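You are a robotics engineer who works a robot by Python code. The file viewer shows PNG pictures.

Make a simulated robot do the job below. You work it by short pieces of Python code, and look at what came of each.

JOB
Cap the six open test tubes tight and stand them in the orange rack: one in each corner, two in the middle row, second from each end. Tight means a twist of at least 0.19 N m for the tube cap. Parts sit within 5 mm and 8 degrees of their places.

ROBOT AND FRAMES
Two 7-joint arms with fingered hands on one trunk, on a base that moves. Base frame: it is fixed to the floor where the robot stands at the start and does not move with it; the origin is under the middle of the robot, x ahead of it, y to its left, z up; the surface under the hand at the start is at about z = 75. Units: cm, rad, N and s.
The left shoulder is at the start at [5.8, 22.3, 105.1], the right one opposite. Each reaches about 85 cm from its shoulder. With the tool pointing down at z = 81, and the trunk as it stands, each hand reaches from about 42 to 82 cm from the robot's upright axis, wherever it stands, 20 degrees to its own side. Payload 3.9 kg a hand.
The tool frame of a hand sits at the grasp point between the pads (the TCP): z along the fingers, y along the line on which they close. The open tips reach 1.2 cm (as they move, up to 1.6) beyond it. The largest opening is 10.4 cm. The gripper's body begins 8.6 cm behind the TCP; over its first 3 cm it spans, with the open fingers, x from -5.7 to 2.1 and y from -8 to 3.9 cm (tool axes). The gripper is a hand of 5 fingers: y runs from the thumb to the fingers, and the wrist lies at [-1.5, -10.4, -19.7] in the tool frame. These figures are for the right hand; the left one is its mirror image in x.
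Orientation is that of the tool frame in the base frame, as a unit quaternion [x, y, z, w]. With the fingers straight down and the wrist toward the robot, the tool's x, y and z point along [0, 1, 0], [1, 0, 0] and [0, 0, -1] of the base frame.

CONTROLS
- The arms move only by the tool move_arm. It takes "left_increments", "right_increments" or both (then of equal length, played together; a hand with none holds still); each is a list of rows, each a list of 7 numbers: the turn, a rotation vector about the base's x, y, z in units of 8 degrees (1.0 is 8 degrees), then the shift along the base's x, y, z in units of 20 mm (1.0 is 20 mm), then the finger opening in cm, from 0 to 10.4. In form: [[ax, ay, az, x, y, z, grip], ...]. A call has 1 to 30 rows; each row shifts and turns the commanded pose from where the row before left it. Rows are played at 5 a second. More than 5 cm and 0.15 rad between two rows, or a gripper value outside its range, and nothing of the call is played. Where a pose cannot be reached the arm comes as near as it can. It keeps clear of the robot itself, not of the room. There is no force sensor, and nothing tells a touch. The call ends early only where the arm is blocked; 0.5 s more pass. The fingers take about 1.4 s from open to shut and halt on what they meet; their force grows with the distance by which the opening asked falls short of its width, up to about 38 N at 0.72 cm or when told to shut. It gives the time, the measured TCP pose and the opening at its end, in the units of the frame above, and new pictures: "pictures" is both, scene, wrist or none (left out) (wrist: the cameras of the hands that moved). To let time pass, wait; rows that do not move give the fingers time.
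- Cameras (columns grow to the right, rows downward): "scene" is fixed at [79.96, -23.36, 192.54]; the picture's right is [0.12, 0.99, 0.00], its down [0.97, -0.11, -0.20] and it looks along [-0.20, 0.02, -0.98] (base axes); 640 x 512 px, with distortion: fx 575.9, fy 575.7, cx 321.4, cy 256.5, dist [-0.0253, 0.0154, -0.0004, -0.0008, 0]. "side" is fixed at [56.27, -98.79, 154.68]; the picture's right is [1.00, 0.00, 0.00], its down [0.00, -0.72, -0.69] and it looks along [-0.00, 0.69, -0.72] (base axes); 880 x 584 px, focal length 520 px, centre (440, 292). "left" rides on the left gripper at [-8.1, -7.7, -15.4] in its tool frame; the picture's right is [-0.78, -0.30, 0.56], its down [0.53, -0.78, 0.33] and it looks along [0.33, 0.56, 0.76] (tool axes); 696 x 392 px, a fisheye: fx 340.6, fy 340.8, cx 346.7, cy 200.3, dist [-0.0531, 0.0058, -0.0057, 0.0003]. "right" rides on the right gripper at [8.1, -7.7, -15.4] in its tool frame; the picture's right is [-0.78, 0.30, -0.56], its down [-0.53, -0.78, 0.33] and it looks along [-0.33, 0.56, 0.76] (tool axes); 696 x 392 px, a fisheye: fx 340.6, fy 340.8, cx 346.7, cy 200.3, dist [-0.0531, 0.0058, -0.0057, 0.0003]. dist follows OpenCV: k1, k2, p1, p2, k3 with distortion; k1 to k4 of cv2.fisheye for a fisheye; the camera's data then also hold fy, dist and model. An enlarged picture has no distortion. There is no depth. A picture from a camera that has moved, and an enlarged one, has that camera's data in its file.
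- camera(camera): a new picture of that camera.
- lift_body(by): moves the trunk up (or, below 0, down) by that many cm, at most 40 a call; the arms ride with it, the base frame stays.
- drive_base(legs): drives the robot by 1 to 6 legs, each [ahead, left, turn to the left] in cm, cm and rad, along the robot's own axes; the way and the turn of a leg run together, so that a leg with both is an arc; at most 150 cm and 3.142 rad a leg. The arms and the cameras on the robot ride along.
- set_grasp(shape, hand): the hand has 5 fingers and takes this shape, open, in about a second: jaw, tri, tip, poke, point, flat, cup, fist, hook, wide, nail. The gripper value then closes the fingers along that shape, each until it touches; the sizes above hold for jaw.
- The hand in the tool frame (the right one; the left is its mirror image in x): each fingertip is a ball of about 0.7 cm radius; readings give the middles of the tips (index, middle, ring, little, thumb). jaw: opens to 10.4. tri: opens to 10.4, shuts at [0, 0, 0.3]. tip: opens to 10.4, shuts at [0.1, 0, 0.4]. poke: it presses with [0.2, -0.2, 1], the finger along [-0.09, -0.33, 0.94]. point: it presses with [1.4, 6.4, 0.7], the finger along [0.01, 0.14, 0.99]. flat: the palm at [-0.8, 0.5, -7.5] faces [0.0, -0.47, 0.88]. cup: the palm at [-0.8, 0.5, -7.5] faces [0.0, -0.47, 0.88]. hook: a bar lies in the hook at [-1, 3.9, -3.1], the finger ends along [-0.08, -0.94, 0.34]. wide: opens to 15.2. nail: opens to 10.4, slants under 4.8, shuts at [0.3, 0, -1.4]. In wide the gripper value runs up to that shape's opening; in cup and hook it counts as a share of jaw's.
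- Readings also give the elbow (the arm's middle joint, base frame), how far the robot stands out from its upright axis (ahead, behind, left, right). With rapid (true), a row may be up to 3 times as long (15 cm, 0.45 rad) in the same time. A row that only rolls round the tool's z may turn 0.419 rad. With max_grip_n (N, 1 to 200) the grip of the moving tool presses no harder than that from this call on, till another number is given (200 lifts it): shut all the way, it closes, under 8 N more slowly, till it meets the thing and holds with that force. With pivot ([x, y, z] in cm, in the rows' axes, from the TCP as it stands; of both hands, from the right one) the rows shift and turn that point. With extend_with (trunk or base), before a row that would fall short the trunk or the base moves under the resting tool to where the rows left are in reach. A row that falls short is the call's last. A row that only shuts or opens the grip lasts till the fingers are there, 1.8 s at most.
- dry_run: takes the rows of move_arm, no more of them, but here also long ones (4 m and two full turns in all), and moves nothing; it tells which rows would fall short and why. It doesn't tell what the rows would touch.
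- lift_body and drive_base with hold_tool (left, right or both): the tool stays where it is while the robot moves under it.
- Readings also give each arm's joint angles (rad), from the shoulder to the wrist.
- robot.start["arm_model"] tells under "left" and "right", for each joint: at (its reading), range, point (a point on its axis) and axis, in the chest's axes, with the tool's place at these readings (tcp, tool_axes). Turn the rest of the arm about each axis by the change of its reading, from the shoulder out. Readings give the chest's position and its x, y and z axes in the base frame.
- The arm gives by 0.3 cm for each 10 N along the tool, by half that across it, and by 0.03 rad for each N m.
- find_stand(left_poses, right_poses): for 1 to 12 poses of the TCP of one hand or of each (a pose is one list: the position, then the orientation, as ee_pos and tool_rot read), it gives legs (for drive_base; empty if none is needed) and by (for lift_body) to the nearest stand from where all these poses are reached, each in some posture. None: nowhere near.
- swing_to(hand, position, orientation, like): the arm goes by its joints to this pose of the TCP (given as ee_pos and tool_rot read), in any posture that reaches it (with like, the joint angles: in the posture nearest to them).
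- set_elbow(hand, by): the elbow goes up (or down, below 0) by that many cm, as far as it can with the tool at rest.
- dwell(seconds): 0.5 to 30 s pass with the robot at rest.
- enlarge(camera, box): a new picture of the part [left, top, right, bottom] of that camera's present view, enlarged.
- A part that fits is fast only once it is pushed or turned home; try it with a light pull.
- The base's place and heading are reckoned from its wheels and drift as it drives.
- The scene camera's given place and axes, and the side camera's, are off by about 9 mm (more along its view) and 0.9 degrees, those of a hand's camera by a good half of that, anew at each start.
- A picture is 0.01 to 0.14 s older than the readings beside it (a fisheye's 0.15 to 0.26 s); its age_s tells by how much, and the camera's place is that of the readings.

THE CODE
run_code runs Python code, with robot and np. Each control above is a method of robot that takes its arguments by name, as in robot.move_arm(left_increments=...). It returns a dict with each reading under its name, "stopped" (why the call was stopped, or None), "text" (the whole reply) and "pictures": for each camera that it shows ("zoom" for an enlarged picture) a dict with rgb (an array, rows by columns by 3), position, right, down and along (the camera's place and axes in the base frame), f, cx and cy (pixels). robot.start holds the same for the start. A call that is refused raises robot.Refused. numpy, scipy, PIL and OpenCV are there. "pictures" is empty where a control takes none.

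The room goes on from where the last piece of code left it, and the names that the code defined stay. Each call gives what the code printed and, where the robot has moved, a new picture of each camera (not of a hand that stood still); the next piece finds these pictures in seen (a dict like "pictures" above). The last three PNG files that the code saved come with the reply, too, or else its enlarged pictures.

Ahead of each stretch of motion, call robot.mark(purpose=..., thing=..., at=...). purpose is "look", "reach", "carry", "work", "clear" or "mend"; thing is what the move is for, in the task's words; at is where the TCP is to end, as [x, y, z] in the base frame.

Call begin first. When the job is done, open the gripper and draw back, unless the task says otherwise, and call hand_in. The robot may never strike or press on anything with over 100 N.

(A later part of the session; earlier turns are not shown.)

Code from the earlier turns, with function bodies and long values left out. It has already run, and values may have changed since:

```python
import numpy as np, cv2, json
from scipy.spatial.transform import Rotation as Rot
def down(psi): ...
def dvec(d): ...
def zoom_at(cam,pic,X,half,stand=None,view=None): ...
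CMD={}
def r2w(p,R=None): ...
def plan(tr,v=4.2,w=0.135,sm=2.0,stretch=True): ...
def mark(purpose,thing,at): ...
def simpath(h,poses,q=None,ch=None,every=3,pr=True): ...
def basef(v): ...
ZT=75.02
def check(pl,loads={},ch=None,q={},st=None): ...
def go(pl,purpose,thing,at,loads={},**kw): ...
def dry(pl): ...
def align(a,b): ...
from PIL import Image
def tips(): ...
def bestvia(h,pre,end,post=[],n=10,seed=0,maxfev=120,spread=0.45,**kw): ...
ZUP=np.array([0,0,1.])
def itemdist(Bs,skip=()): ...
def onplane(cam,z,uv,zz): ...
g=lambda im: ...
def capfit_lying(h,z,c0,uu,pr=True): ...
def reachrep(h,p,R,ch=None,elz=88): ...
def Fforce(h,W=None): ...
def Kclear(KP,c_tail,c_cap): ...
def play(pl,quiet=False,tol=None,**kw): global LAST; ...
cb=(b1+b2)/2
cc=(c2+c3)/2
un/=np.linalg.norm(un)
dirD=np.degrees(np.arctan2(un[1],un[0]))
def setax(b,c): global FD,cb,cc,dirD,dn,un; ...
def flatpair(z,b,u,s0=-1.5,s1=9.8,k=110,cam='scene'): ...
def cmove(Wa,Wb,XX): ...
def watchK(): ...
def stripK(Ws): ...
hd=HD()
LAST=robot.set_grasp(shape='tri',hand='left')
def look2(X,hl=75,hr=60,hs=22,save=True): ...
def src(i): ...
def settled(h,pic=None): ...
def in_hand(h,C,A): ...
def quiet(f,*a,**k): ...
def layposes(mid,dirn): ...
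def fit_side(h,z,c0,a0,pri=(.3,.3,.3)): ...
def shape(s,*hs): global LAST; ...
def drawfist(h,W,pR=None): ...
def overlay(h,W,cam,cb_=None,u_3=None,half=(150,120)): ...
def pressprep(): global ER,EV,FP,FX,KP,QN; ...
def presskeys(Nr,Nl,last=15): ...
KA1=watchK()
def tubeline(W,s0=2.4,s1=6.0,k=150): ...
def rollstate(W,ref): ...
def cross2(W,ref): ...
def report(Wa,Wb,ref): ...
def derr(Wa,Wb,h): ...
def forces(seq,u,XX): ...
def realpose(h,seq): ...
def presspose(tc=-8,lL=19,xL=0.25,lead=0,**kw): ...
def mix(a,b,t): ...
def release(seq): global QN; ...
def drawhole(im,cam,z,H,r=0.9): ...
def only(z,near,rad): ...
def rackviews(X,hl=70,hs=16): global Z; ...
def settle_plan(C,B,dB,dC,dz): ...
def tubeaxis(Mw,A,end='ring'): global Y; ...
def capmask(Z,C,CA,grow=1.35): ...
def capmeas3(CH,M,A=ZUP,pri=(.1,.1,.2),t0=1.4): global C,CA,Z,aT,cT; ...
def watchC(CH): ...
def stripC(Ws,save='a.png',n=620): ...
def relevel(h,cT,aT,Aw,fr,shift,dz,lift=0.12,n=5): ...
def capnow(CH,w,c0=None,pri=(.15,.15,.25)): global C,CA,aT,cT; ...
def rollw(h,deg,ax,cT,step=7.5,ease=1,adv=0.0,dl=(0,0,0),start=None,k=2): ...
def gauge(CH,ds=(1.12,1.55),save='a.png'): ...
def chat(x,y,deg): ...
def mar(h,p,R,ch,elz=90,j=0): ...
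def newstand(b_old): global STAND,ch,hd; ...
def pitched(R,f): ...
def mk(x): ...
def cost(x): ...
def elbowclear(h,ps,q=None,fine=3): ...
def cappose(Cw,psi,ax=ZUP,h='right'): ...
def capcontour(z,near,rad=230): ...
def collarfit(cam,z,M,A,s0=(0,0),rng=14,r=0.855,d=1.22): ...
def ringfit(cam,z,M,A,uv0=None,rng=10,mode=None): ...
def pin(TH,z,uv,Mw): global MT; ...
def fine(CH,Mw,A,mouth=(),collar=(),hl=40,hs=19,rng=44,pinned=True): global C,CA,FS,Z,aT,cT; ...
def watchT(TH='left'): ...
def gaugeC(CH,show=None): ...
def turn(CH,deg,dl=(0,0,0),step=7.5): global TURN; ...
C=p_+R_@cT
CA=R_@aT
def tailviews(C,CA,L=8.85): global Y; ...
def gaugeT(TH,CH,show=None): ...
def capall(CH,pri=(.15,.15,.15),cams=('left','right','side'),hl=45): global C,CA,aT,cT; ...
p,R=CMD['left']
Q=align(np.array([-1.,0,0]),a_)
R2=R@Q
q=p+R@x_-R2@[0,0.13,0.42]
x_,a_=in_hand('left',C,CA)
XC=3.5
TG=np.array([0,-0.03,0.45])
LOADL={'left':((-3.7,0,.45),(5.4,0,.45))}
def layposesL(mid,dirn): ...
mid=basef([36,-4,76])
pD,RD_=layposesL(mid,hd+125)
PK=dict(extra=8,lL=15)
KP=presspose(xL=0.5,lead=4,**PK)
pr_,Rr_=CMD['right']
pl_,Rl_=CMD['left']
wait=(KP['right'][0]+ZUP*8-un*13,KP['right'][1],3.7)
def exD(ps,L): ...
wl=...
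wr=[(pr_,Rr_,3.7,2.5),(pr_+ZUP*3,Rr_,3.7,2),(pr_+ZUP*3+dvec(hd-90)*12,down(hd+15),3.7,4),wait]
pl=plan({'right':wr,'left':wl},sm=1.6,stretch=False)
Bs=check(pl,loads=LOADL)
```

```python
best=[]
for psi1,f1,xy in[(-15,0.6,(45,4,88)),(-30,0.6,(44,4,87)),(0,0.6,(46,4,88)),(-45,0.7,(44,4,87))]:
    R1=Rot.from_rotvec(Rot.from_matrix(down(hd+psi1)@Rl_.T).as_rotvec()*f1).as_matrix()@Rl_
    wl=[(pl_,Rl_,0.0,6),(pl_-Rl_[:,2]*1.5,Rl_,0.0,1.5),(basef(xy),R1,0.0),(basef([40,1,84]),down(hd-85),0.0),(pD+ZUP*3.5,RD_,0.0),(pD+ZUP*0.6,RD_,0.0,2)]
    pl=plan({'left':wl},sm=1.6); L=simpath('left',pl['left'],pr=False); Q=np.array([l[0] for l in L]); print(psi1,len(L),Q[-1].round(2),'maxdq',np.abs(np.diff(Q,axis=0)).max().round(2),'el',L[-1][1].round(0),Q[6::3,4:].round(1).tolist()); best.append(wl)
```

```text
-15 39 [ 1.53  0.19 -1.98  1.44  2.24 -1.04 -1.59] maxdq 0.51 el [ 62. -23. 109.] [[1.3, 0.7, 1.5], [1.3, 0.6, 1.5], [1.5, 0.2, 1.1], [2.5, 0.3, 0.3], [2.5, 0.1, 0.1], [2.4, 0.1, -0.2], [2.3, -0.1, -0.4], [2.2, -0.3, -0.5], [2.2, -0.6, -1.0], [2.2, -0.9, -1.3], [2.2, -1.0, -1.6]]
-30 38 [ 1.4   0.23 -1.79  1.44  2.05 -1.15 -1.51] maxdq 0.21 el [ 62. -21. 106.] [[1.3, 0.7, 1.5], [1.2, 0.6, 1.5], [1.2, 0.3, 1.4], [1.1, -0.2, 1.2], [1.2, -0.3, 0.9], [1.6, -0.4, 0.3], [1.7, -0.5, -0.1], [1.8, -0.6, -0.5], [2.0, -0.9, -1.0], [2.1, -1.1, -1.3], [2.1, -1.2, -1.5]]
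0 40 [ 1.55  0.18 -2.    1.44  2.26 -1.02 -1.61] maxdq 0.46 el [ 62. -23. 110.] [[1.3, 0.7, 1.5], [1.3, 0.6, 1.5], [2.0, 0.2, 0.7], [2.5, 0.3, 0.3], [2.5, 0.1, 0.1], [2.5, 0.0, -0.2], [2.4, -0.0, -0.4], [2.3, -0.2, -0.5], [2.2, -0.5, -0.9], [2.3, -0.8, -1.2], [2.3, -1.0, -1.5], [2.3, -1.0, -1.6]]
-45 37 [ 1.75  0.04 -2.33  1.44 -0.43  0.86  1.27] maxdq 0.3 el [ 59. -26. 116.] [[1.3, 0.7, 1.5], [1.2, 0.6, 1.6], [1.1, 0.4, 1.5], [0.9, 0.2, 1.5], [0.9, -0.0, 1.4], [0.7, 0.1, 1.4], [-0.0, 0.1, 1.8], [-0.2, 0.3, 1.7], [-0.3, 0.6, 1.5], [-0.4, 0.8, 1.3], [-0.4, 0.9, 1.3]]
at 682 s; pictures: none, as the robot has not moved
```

```python
wait=(KP['right'][0]+ZUP*8-un*10+dvec(hd+180)*2,KP['right'][1],3.7)
wr=[(pr_,Rr_,3.7,2.5),(pr_+ZUP*3,Rr_,3.7,2),(pr_+ZUP*2+dvec(hd-90)*13,down(hd+20),3.7,4),wait]
pl=plan({'right':wr,'left':best[1]},sm=1.6,stretch=False); Bs=check(pl,loads=LOADL); itemdist(Bs)
dd=[(np.linalg.norm(np.vstack(l)[:,None,:3]-np.vstack(r_)[None,:,:3],axis=2)-np.vstack(l)[:,None,3]-np.vstack(r_)[None,:,3]).min() for l,r_ in zip(Bs['left'],Bs['right'])]; assert min(dd[8:])>2.5
go({h:v[:7] for h,v in pl.items()},'clear','tube cap',pr_+ZUP*3); tips()
F=np.array(LAST['left_fingertips']); gap=(F[0,1]+F[1,1])/2-F[4,1]; print(gap)
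p,R=settled('left'); zl=zoom_at('left',robot.camera(camera='left')['pictures']['left'],p+R@[-1.5,0,0.4],70); cH,aH=fit_side('left',zl,(-3.5,0,0.45),(-1,0,0)); Image.fromarray(g(zl['rgb'])).save('a.png')
assert gap>2.4 and abs(cH[2]-0.45)<0.45
go({h:v[6:] for h,v in pl.items()},'carry','test tube',pD); tips(); p,R=settled('left'); print('real',p,Rot.from_matrix(R@CMD['left'][1].T).as_rotvec(),LAST['left_joint angles'],LAST['right_joint angles'])
Z=look2(p,hl=72,hr=60,hs=20); cH,aH=fit_side('left',Z['left'],cH,aH)
```

```text
left: arm-table 5.5 hand-table 0.5 rack 10.6(row 0) joint margin 0.53(j4) maxdq 0.22 ikerr 0.000 end q [ 1.4   0.23 -1.79  1.44  2.05 -1.15 -1.51] elbow [ 62. -21. 106.]
right: arm-table 15.3 hand-table 5.1 rack 41.2(row 0) joint margin 0.26(j6) maxdq 0.31 ikerr 0.000 end q [ 1.33  0.58 -1.65  1.05  2.43 -1.74 -1.64] elbow [ 15. -68. 105.]
left-right clearance [-0.5 -0.5 -0.3  0.3  0.8  1.6  2.   3.1  5.6  7.4  9.1 10.4 10.7 10.4 10.3 10.3 10.3 10.4 10.5 10.5  9.9  9.4  9.1  8.9  8.9  8.6  8.   7.3  6.8  6.6  6.   5.1  4.4  4.   3.8  3.9  4.   4. ]
left to loose parts 3.6 (row 8)
right to loose parts 15.5 (row 26)
rows 6 | every row is in reach
right t=685.1 pos [ 50.74 -49.49  96.06] err [-0.11  0.16 -0.13] rot err [-0. -0.  0.] grip 3.65
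left t=685.1 pos [ 51.21 -48.76  88.85] err [ 0.01 -0.07  0.05] rot err [-0.01  0.    0.  ] grip 1.27
left w 1.27 [[-0.94, 1.32, 0.42], [0.87, 1.16, 0.35], [-0.03, -1.32, 0.37]]
right w 3.65 [[0.82, 2.5, 0.37], [-0.89, 2.5, 0.39], [0.02, -2.59, 0.23]]
2.56
cap in left [-3.67  0.05  0.17] axis [-1.    0.02 -0.02] cost 4.3
rows 31 | every row is in reach
right t=688.9 pos [ 37.23 -58.57  85.15] err [-0.06  0.25  0.09] rot err [0. 0. 0.] grip 3.65
left t=688.9 pos [ 49.69 -45.28  85.24] err [-0.05  0.15  0.12] rot err [-0.  0.  0.] grip 1.25
right t=693.0 pos [ 35.43 -58.73  82.04] err [-0.2   0.22 -0.07] rot err [ 0. -0.  0.] grip 3.65
left t=693.0 pos [ 41.87 -45.27  76.95] err [ 0.22  0.11 -0.02] rot err [0.01 0.01 0.  ] grip 1.18
left w 1.18 [[-0.8, 1.18, 0.37], [0.86, 1.17, 0.37], [-0.03, -1.32, 0.37]]
right w 3.65 [[0.82, 2.5, 0.37], [-0.89, 2.5, 0.39], [0.02, -2.59, 0.23]]
real [ 42.07 -45.29  77.08] [0.   0.   0.01] [1.382, 0.246, -1.763, 1.45, 2.025, -1.173, -1.503] [1.319, 0.59, -1.627, 1.079, 2.41, -1.738, -1.62]
cap in left [-3.65  0.05  0.33] axis [-1.    0.02 -0.01] cost 3.3
at 693 s; pictures: scene, right, left, side, a.png, b.png
```

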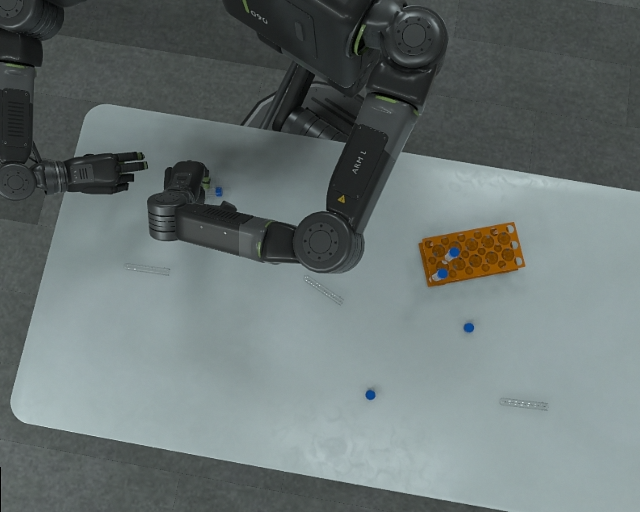

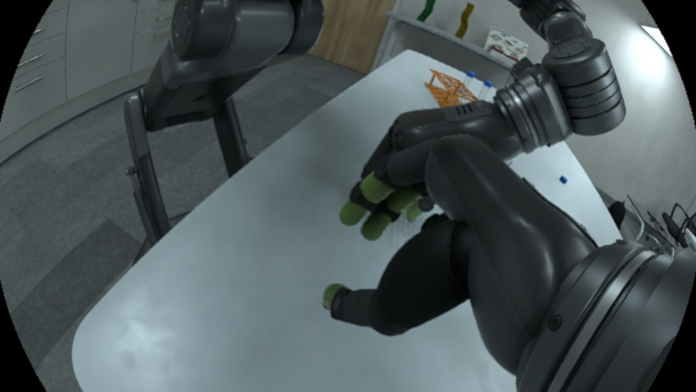

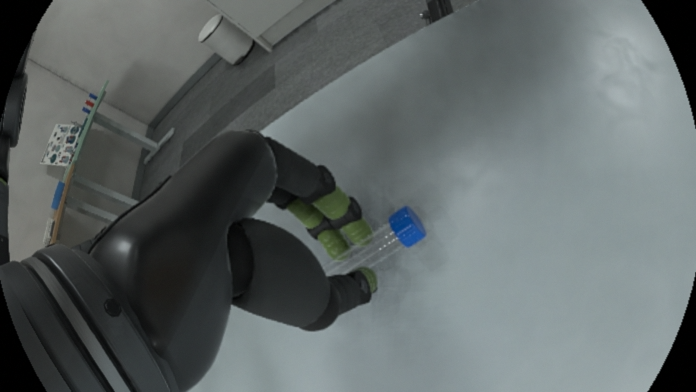

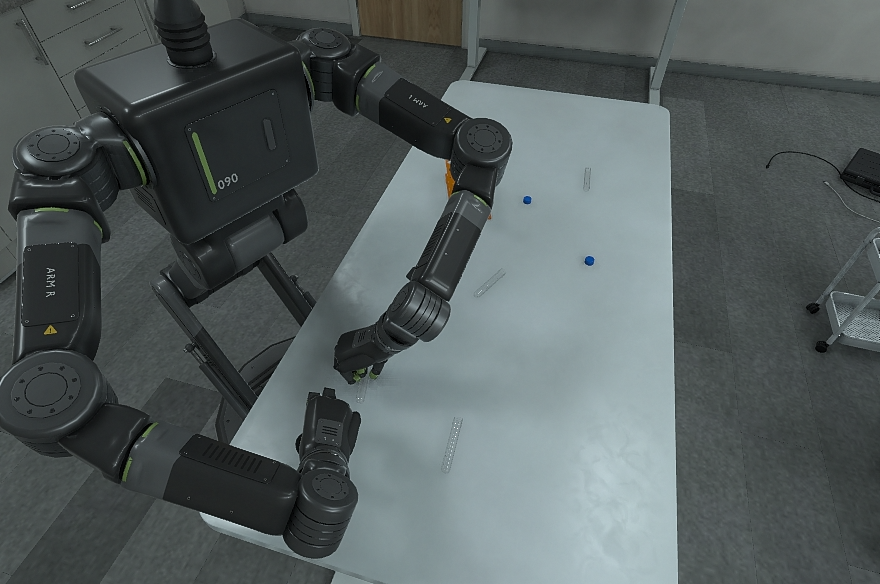

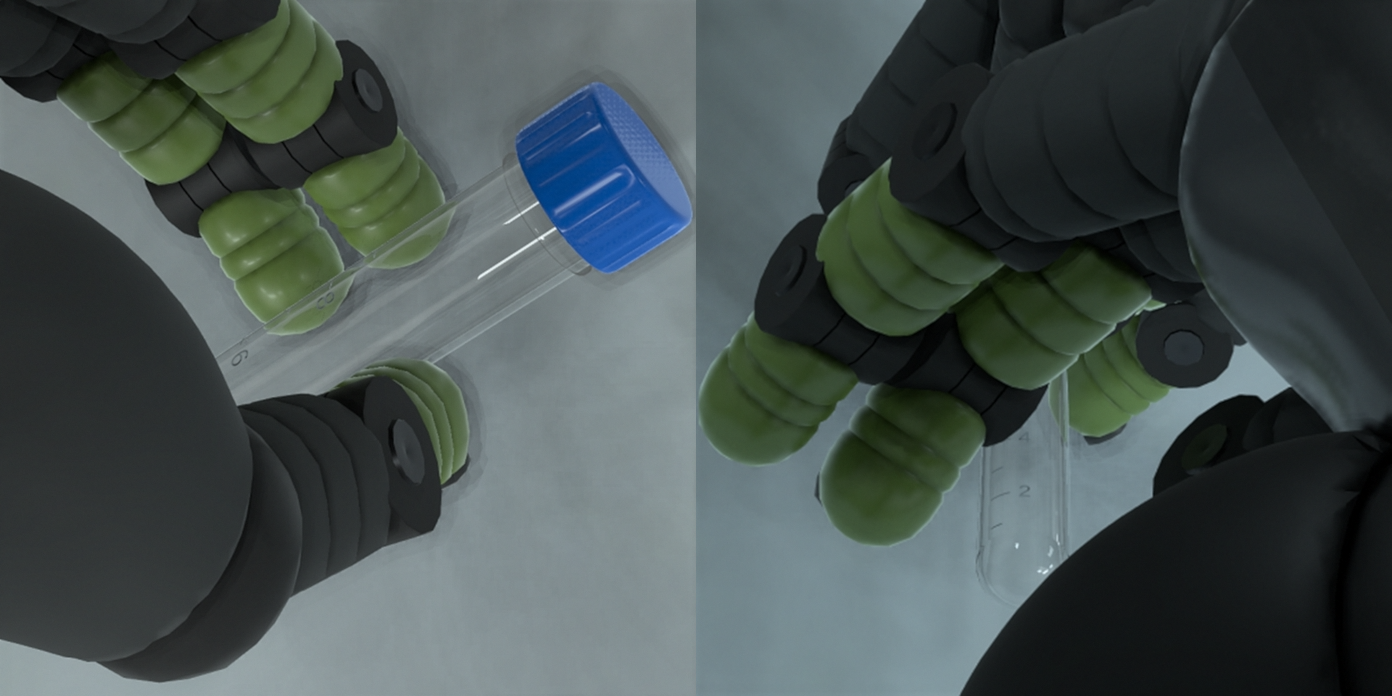

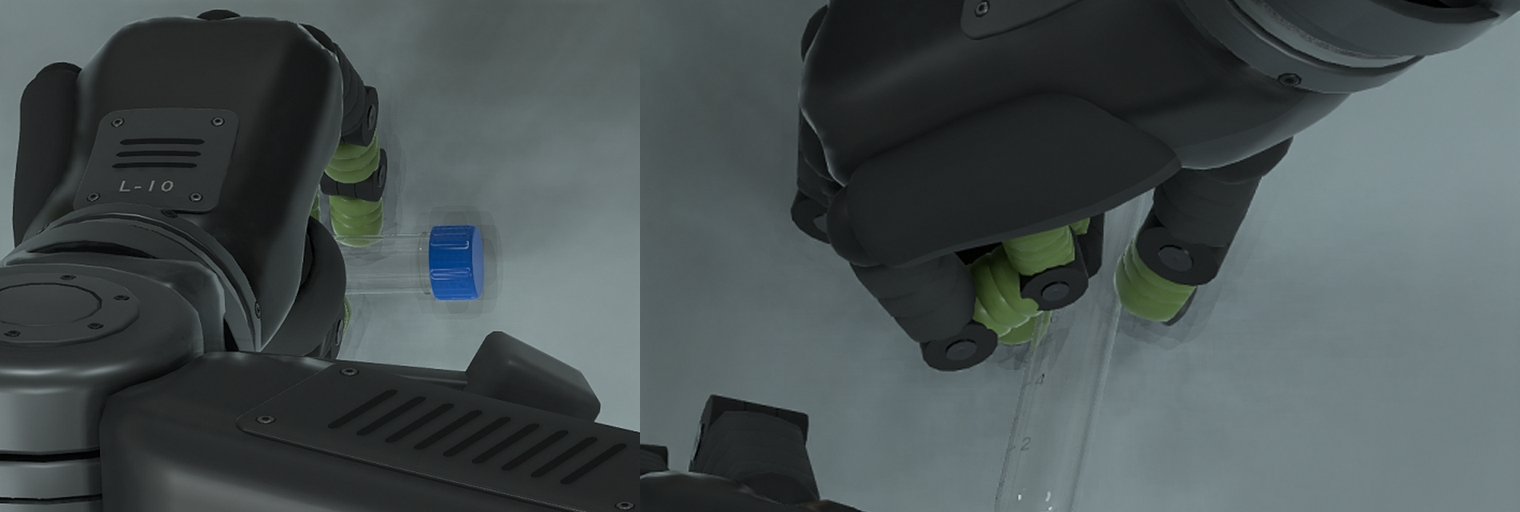

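```python
p,R=CMD['left']; q=p-ZUP*0.72
mark('carry','test tube',q); play({'left':[(p,R,0.0),(p-ZUP*0.45,R,0.0),(q,R,0.0),(q,R,0.0),(q,R,2.0),(q,R,3.0)]})
zl=zoom_at('left',robot.camera(camera='left')['pictures']['left'],r2w(q),80); c1,a1,im=capfit_lying('left',zl,cc,un)
setax(c1-a1*8.8,c1); KP=presspose(xL=0.5,lead=4,**PK); hl_=KP['left'][0]+ZUP*5.5
pl=plan({'left':[(q+ZUP*3.0,R,3.0,2.5),(hl_,KP['left'][1],3.0)]},sm=1.5); Bs=check(pl); itemdist(Bs)
go(pl,'reach','tube cap',hl_); shape('fist','right','left'); print(LAST['right_joint angles'],LAST['left_joint angles'],LAST['time'])
Z=look2((cc+cb)/2,hl=70,hr=70,hs=20)
```

```text
left t=695.4 pos [ 41.84 -45.24  76.23] err [ 0.19  0.14 -0.02] rot err [0.01 0.01 0.  ] grip 3.08
left cap [ 42.35 -41.76  75.99] dir 82.9 cost 23.1
tail [ 41.27 -50.49] cap [ 42.35 -41.76] len 8.80 dir 82.9
left: arm-table 12.3 hand-table 0.1 rack 10.3(row 12) joint margin 0.49(j5) maxdq 0.06 ikerr 0.000 end q [ 1.16  0.68 -1.64  1.72  2.37 -0.77 -1.15] elbow [ 65.  -6. 102.]
left-right clearance [ 4.   4.   3.8  3.8  4.1  4.7  5.5  6.4  7.5  8.6  9.5  9.9 10.1]
left to loose parts 12.3 (row 12)
right to loose parts 15.5 (row 0)
rows 12 | every row is in reach
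left t=698.5 pos [ 41.41 -40.27  79.95] err [ 0.14  0.04 -0.12] rot err [-0.  0. -0.] grip 3.01
[1.333, 0.588, -1.655, 1.077, 2.429, -1.731, -1.628] [1.157, 0.691, -1.637, 1.724, 2.374, -0.771, -1.148] 701.7
at 702 s; pictures: scene, right, left, side, a.png, b.png
```

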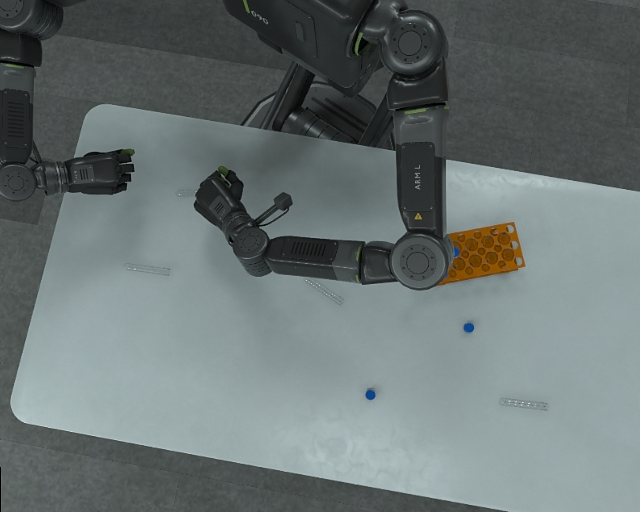

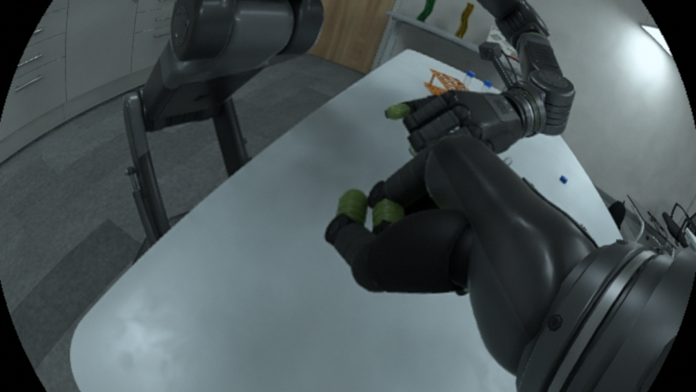

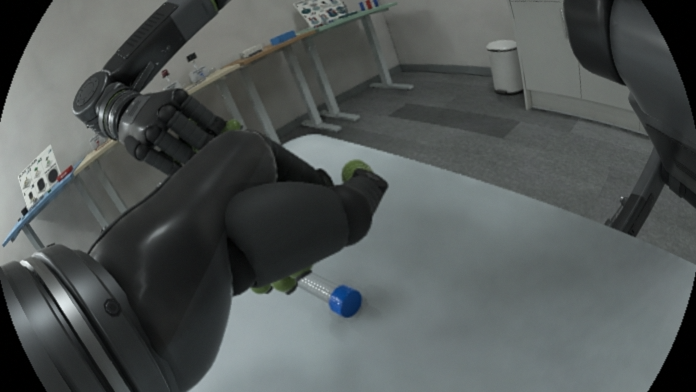

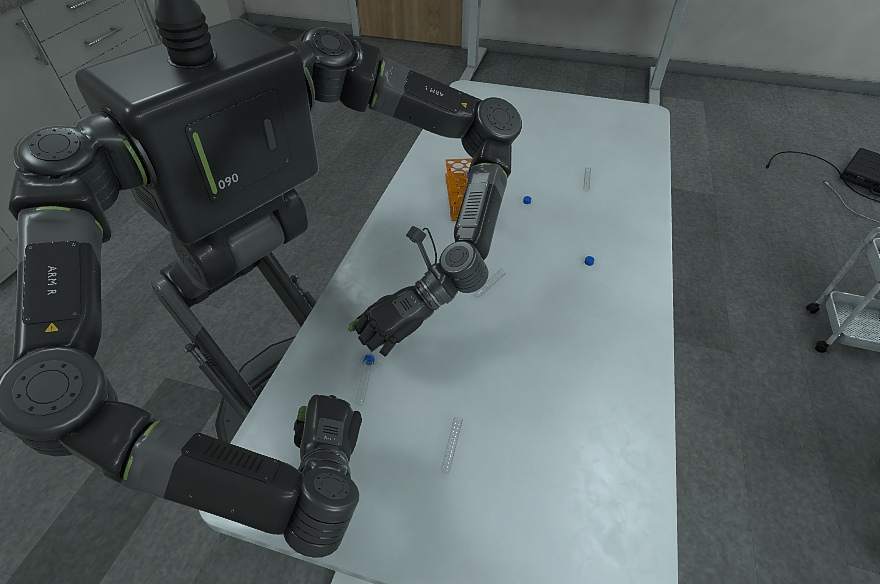

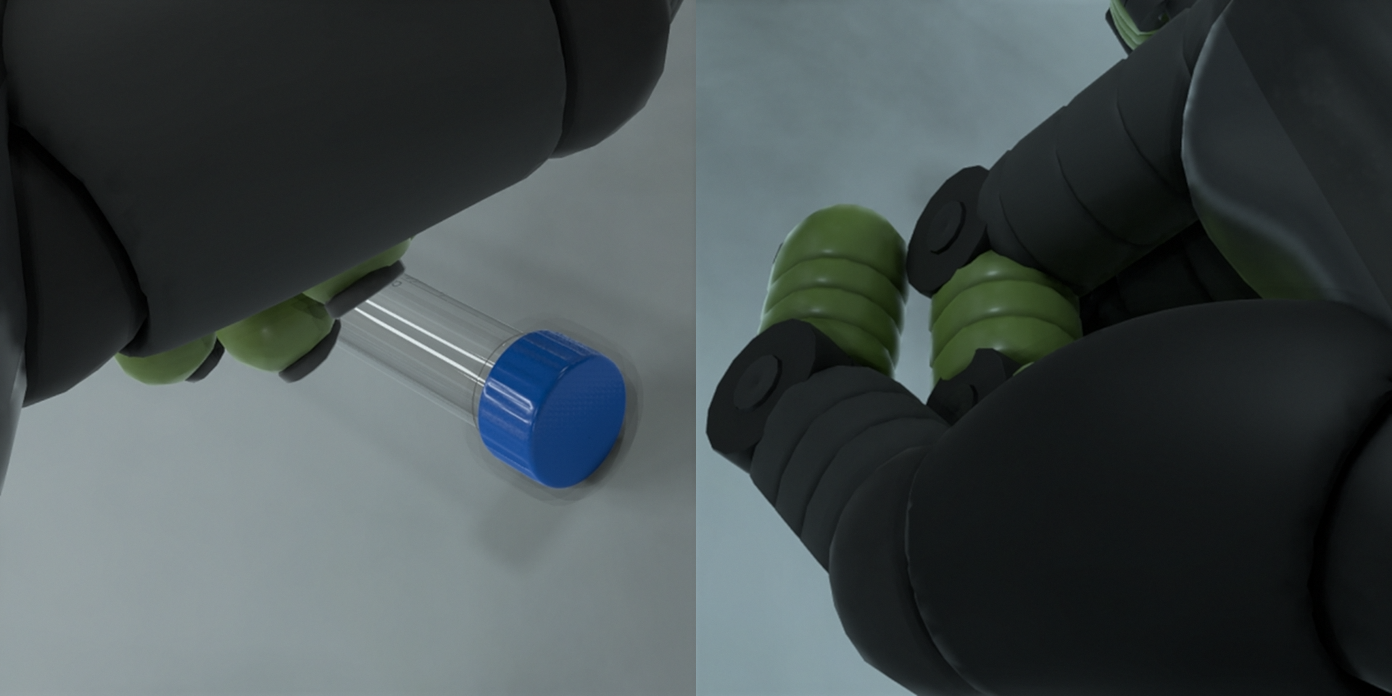

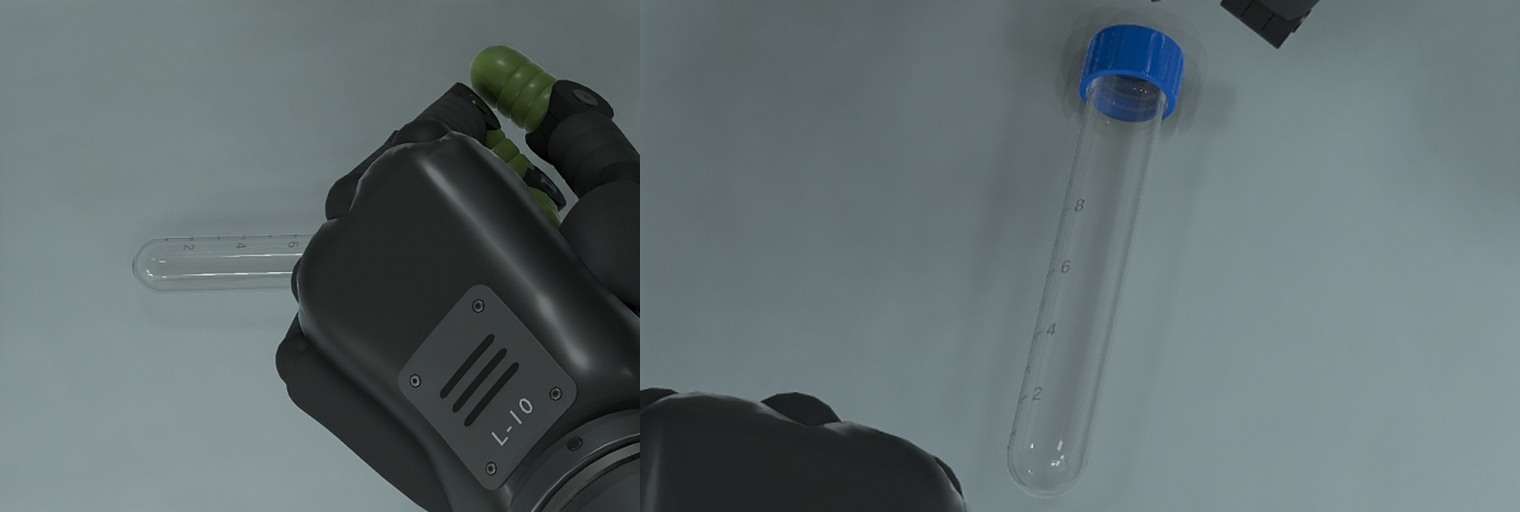

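```python
import inspect
print(cb,cc,dirD,PK)
Image.fromarray(np.hstack([g(Z['scene']['rgb']),g(Z['side']['rgb'])[36:548]])).save('a.png')
Image.fromarray(np.hstack([g(Z['left']['rgb']),g(Z['right']['rgb'])])).save('b.png')
```

```text
[ 41.27 -50.49  75.8 ] [ 42.35 -41.76  76.  ] 82.9227841002423 {'extra': 8, 'lL': 15}
at 702 s; pictures: a.png, b.png
```

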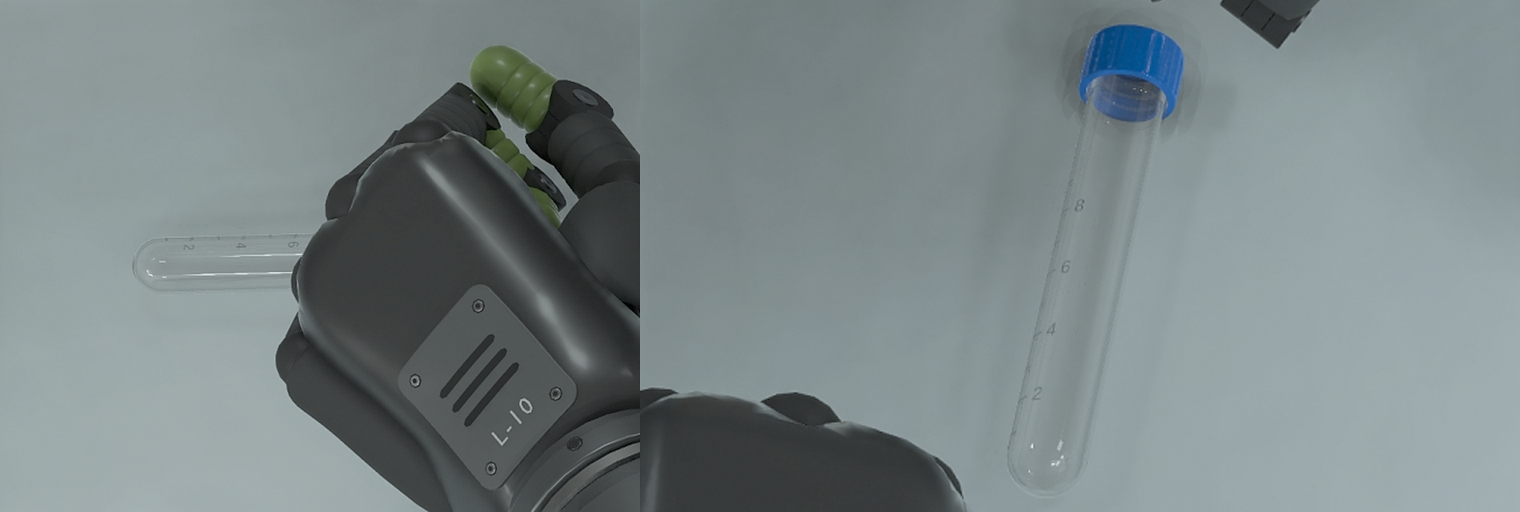

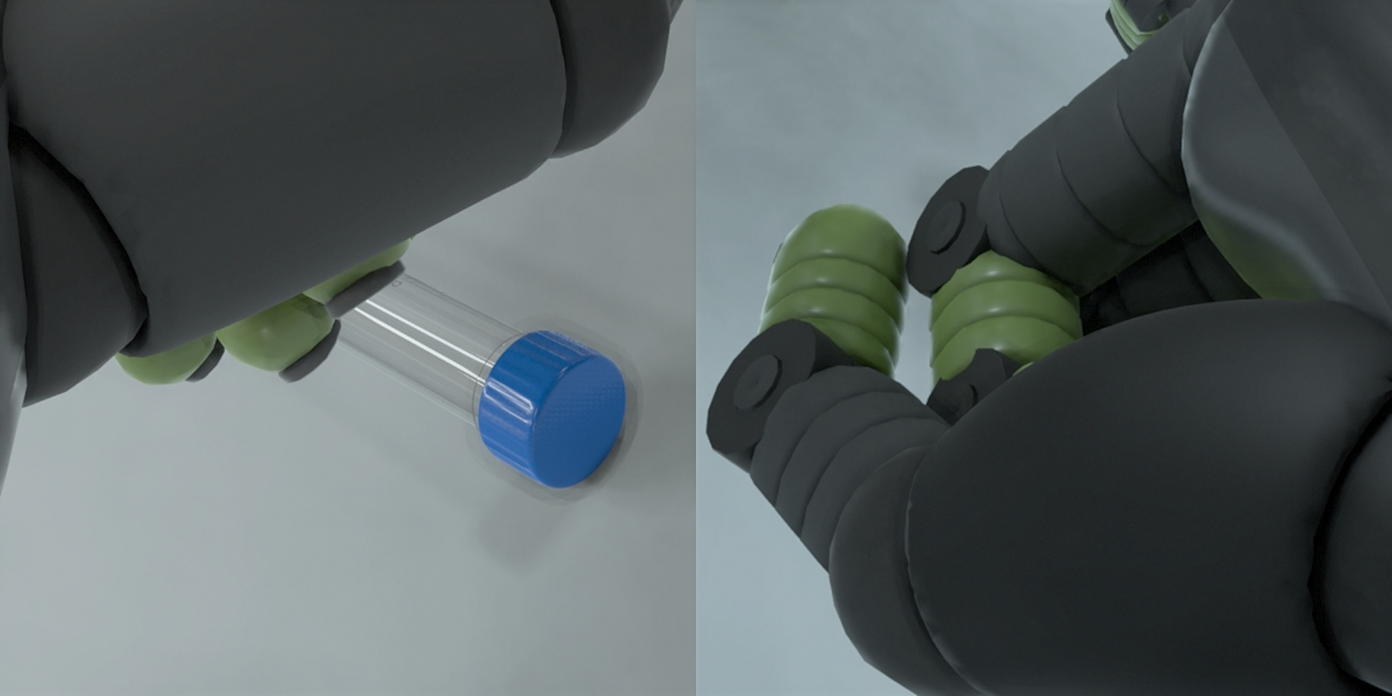

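```python
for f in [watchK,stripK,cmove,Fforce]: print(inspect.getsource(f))
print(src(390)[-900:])
b2=onplane('scene',Z['scene'],(160,264),ZT+0.775); b3=onplane('side',Z['side'],(1046-640,458+36),ZT+0.775); print(b2,b3)
c1,a1,i1=capfit_lying('left',Z['left'],cc,un); c2,a2,i2=capfit_lying('side',Z['side'],cc,un)
bR=(b2*2+b3)/3; cN=(c1+c2)/2; u3=(cN-bR)/np.linalg.norm(cN-bR); print(bR,cN,np.linalg.norm(cN-bR))
Image.fromarray(np.vstack([flatpair(Z['scene'],bR,u3),flatpair(Z['side'],bR,u3,cam='side'),flatpair(Z['left'],bR,u3,cam='left')])).save('b.png')
```

```text
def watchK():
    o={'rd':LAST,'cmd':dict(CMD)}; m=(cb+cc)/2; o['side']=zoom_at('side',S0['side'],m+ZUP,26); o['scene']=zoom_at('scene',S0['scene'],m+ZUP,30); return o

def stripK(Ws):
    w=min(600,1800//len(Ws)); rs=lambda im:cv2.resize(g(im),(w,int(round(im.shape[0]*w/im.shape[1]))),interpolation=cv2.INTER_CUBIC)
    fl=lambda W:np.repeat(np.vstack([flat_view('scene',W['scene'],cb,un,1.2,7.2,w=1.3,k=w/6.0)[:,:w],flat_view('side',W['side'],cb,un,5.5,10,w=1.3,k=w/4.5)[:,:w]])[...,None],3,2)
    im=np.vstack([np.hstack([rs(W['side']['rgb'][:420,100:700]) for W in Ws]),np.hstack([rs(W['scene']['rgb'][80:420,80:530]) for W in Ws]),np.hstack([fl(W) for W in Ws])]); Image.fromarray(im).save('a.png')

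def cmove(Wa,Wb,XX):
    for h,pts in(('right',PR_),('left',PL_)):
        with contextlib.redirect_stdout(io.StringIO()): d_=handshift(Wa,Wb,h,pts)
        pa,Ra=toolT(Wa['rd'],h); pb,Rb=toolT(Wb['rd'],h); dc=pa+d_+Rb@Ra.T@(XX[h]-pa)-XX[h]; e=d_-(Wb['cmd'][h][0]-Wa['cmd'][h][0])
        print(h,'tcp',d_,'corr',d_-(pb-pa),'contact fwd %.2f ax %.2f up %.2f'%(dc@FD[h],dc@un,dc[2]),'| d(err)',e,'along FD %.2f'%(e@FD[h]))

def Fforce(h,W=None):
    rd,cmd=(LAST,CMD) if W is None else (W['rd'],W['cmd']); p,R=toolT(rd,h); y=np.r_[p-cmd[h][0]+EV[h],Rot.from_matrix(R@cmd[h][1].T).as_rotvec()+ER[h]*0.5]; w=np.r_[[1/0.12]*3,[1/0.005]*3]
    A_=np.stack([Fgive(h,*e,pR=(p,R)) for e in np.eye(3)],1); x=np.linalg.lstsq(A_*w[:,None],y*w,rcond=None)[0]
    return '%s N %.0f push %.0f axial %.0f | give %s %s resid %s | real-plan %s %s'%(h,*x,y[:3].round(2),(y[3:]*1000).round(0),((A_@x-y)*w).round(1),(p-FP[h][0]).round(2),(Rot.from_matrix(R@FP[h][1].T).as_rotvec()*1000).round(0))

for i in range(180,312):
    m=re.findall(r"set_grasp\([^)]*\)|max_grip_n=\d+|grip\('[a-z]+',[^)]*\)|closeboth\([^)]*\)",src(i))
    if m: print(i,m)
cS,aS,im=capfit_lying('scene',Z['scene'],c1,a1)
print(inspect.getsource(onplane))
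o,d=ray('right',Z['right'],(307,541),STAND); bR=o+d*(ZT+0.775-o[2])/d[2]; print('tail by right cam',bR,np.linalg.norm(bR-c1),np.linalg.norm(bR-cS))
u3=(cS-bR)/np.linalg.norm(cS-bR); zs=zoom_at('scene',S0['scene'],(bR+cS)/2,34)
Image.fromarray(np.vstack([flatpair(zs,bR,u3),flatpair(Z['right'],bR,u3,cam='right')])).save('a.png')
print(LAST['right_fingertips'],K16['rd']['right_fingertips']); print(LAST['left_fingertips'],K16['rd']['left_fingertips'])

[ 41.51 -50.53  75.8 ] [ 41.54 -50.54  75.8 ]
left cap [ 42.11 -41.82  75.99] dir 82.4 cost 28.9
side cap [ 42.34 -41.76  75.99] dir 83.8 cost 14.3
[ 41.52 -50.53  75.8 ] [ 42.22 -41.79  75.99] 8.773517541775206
at 702 s; pictures: b.png
```

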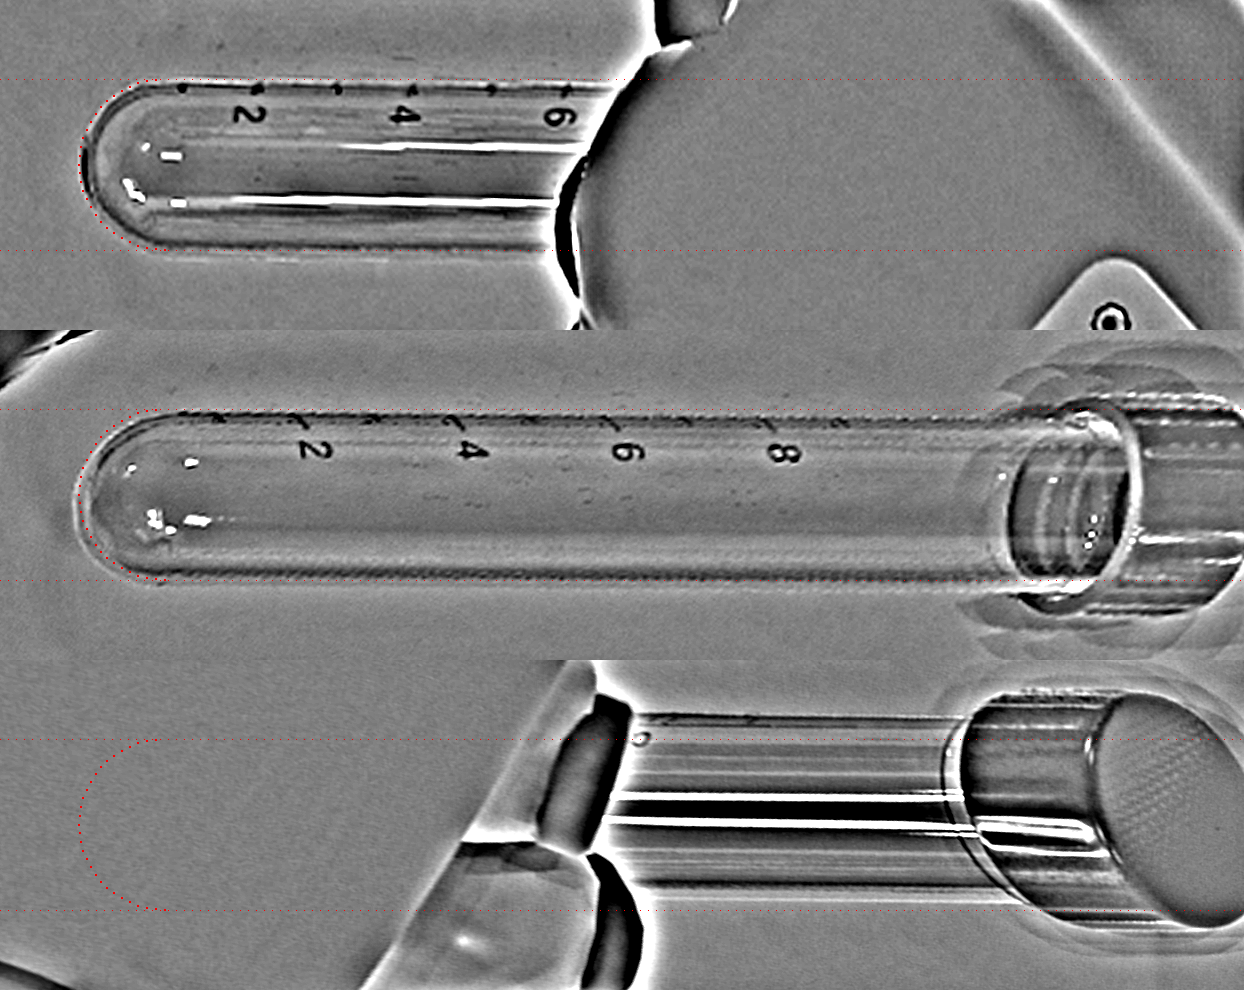

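```python
setax(bR,(c2*2+c1)/3); PK=dict(extra=8,lL=15,xL=0.5,lead=4); KP=presspose(**PK); print(Kclear(KP,cb,cc))
pl=plan({'left':[(KP['left'][0]+ZUP*0.9,KP['left'][1],0.0,6)],'right':[(KP['right'][0]+ZUP*3.0-un*1.0,KP['right'][1],0.0,4),(KP['right'][0]+ZUP*1.1,KP['right'][1],0.0,2)]},sm=1.5); Bs=check(pl); itemdist(Bs); d_=dry(pl)
print({h:(CMD[h][0].round(2),KP[h][0].round(2)) for h in KP})
```

```text
tail [ 41.52 -50.53] cap [ 42.26 -41.78] len 8.79 dir 85.2

  right table 0.90(43) i 1.68/6.71 m 0.19/5.83 r 0.18/6.25 l 1.43/7.44 th 2.55/7.22
  left table 1.27(43) i 1.36/1.03 m 0.44/0.23 r 0.67/0.96 l 2.00/2.32 th 1.59/1.30
  gap 4.04 (23,13)
left: arm-table 7.7 hand-table 2.2 rack 7.9(row 8) joint margin 0.49(j5) maxdq 0.02 ikerr 0.000 end q [ 1.06  0.66 -1.64  1.64  2.37 -0.73 -1.23] elbow [64. -6. 99.]
right: arm-table 8.4 hand-table 2.0 rack 49.9(row 8) joint margin 0.27(j6) maxdq 0.04 ikerr 0.000 end q [ 1.21  0.43 -1.69  1.08  2.38 -1.55 -1.62] elbow [ 18. -65. 101.]
left-right clearance [13.4 12.7 11.   9.   7.1  5.4  4.6  4.2  4. ]
left to loose parts 8.3 (row 8)
right to loose parts 10.3 (row 8)
rows 8 | every row is in reach
{'right': (array([ 35.63, -58.95,  82.11]), array([ 38.52, -50.23,  74.11])), 'left': (array([ 41.27, -40.31,  80.07]), array([ 41.12, -40.37,  74.57]))}
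at 702 s; pictures: scene, side
```

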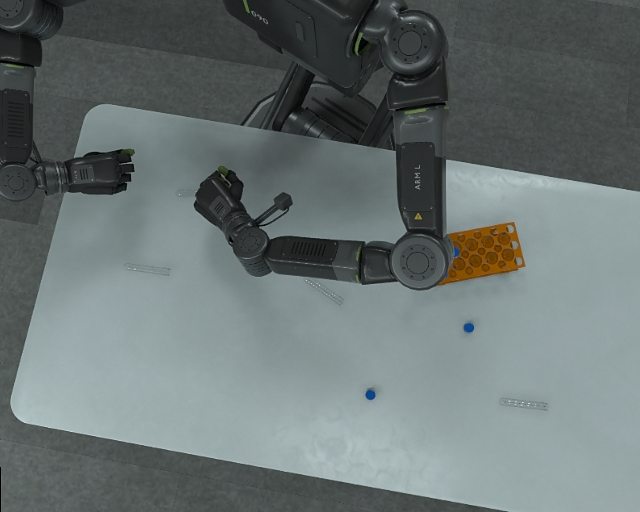

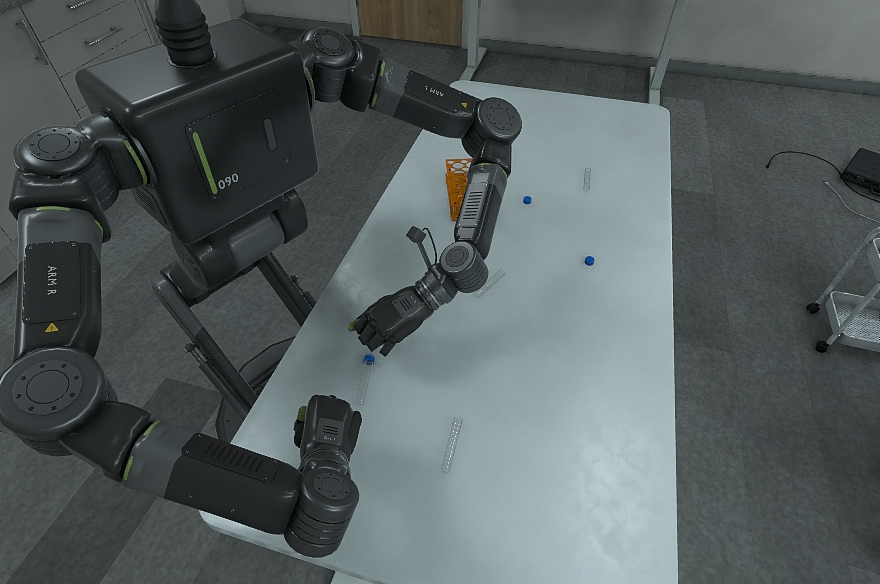

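```python
go(pl,'reach','tube cap',KP['left'][0]+ZUP*0.9)
KA0=watchK(); u3=(cc-cb)/np.linalg.norm(cc-cb)
Image.fromarray(np.vstack([drawfist('right',KA0),drawfist('left',KA0)])).save('a.png')
pressprep(); print(tubeline(KA0)); print(LAST['left_fingertips'],LAST['right_fingertips'])
```

```text
rows 8 | every row is in reach
left t=704.5 pos [ 41.04 -40.32  75.48] err [-0.08  0.05  0.01] rot err [ 0.    0.01 -0.  ] grip 9.60
right t=704.5 pos [ 38.56 -50.14  75.05] err [ 0.04  0.09 -0.16] rot err [0. 0. 0.] grip 0.00
{'left': array([ 0.03, -0.19, -0.06]), 'right': array([ 0.04, -0.13,  0.18])} {'left': array([-0.  , -0.01,  0.01]), 'right': array([-0.01, -0.  , -0.  ])}
(np.float64(5.551115123125783e-17), [np.float64(-0.30333333333333323), np.float64(0.2000000000000001)])
[[-0.65, -0.55, -5.89], [0.75, -0.66, -5.7], [2.56, -0.9, -6.32], [3.69, -1.04, -6.52], [-1.92, 1.84, -1.94]] [[0.58, -0.52, -5.84], [-0.97, -0.72, -5.72], [-2.48, -1.03, -6.31], [-3.7, -0.95, -6.68], [2.01, 1.8, -1.88]]
at 705 s; pictures: scene, right, left, side, a.png
```

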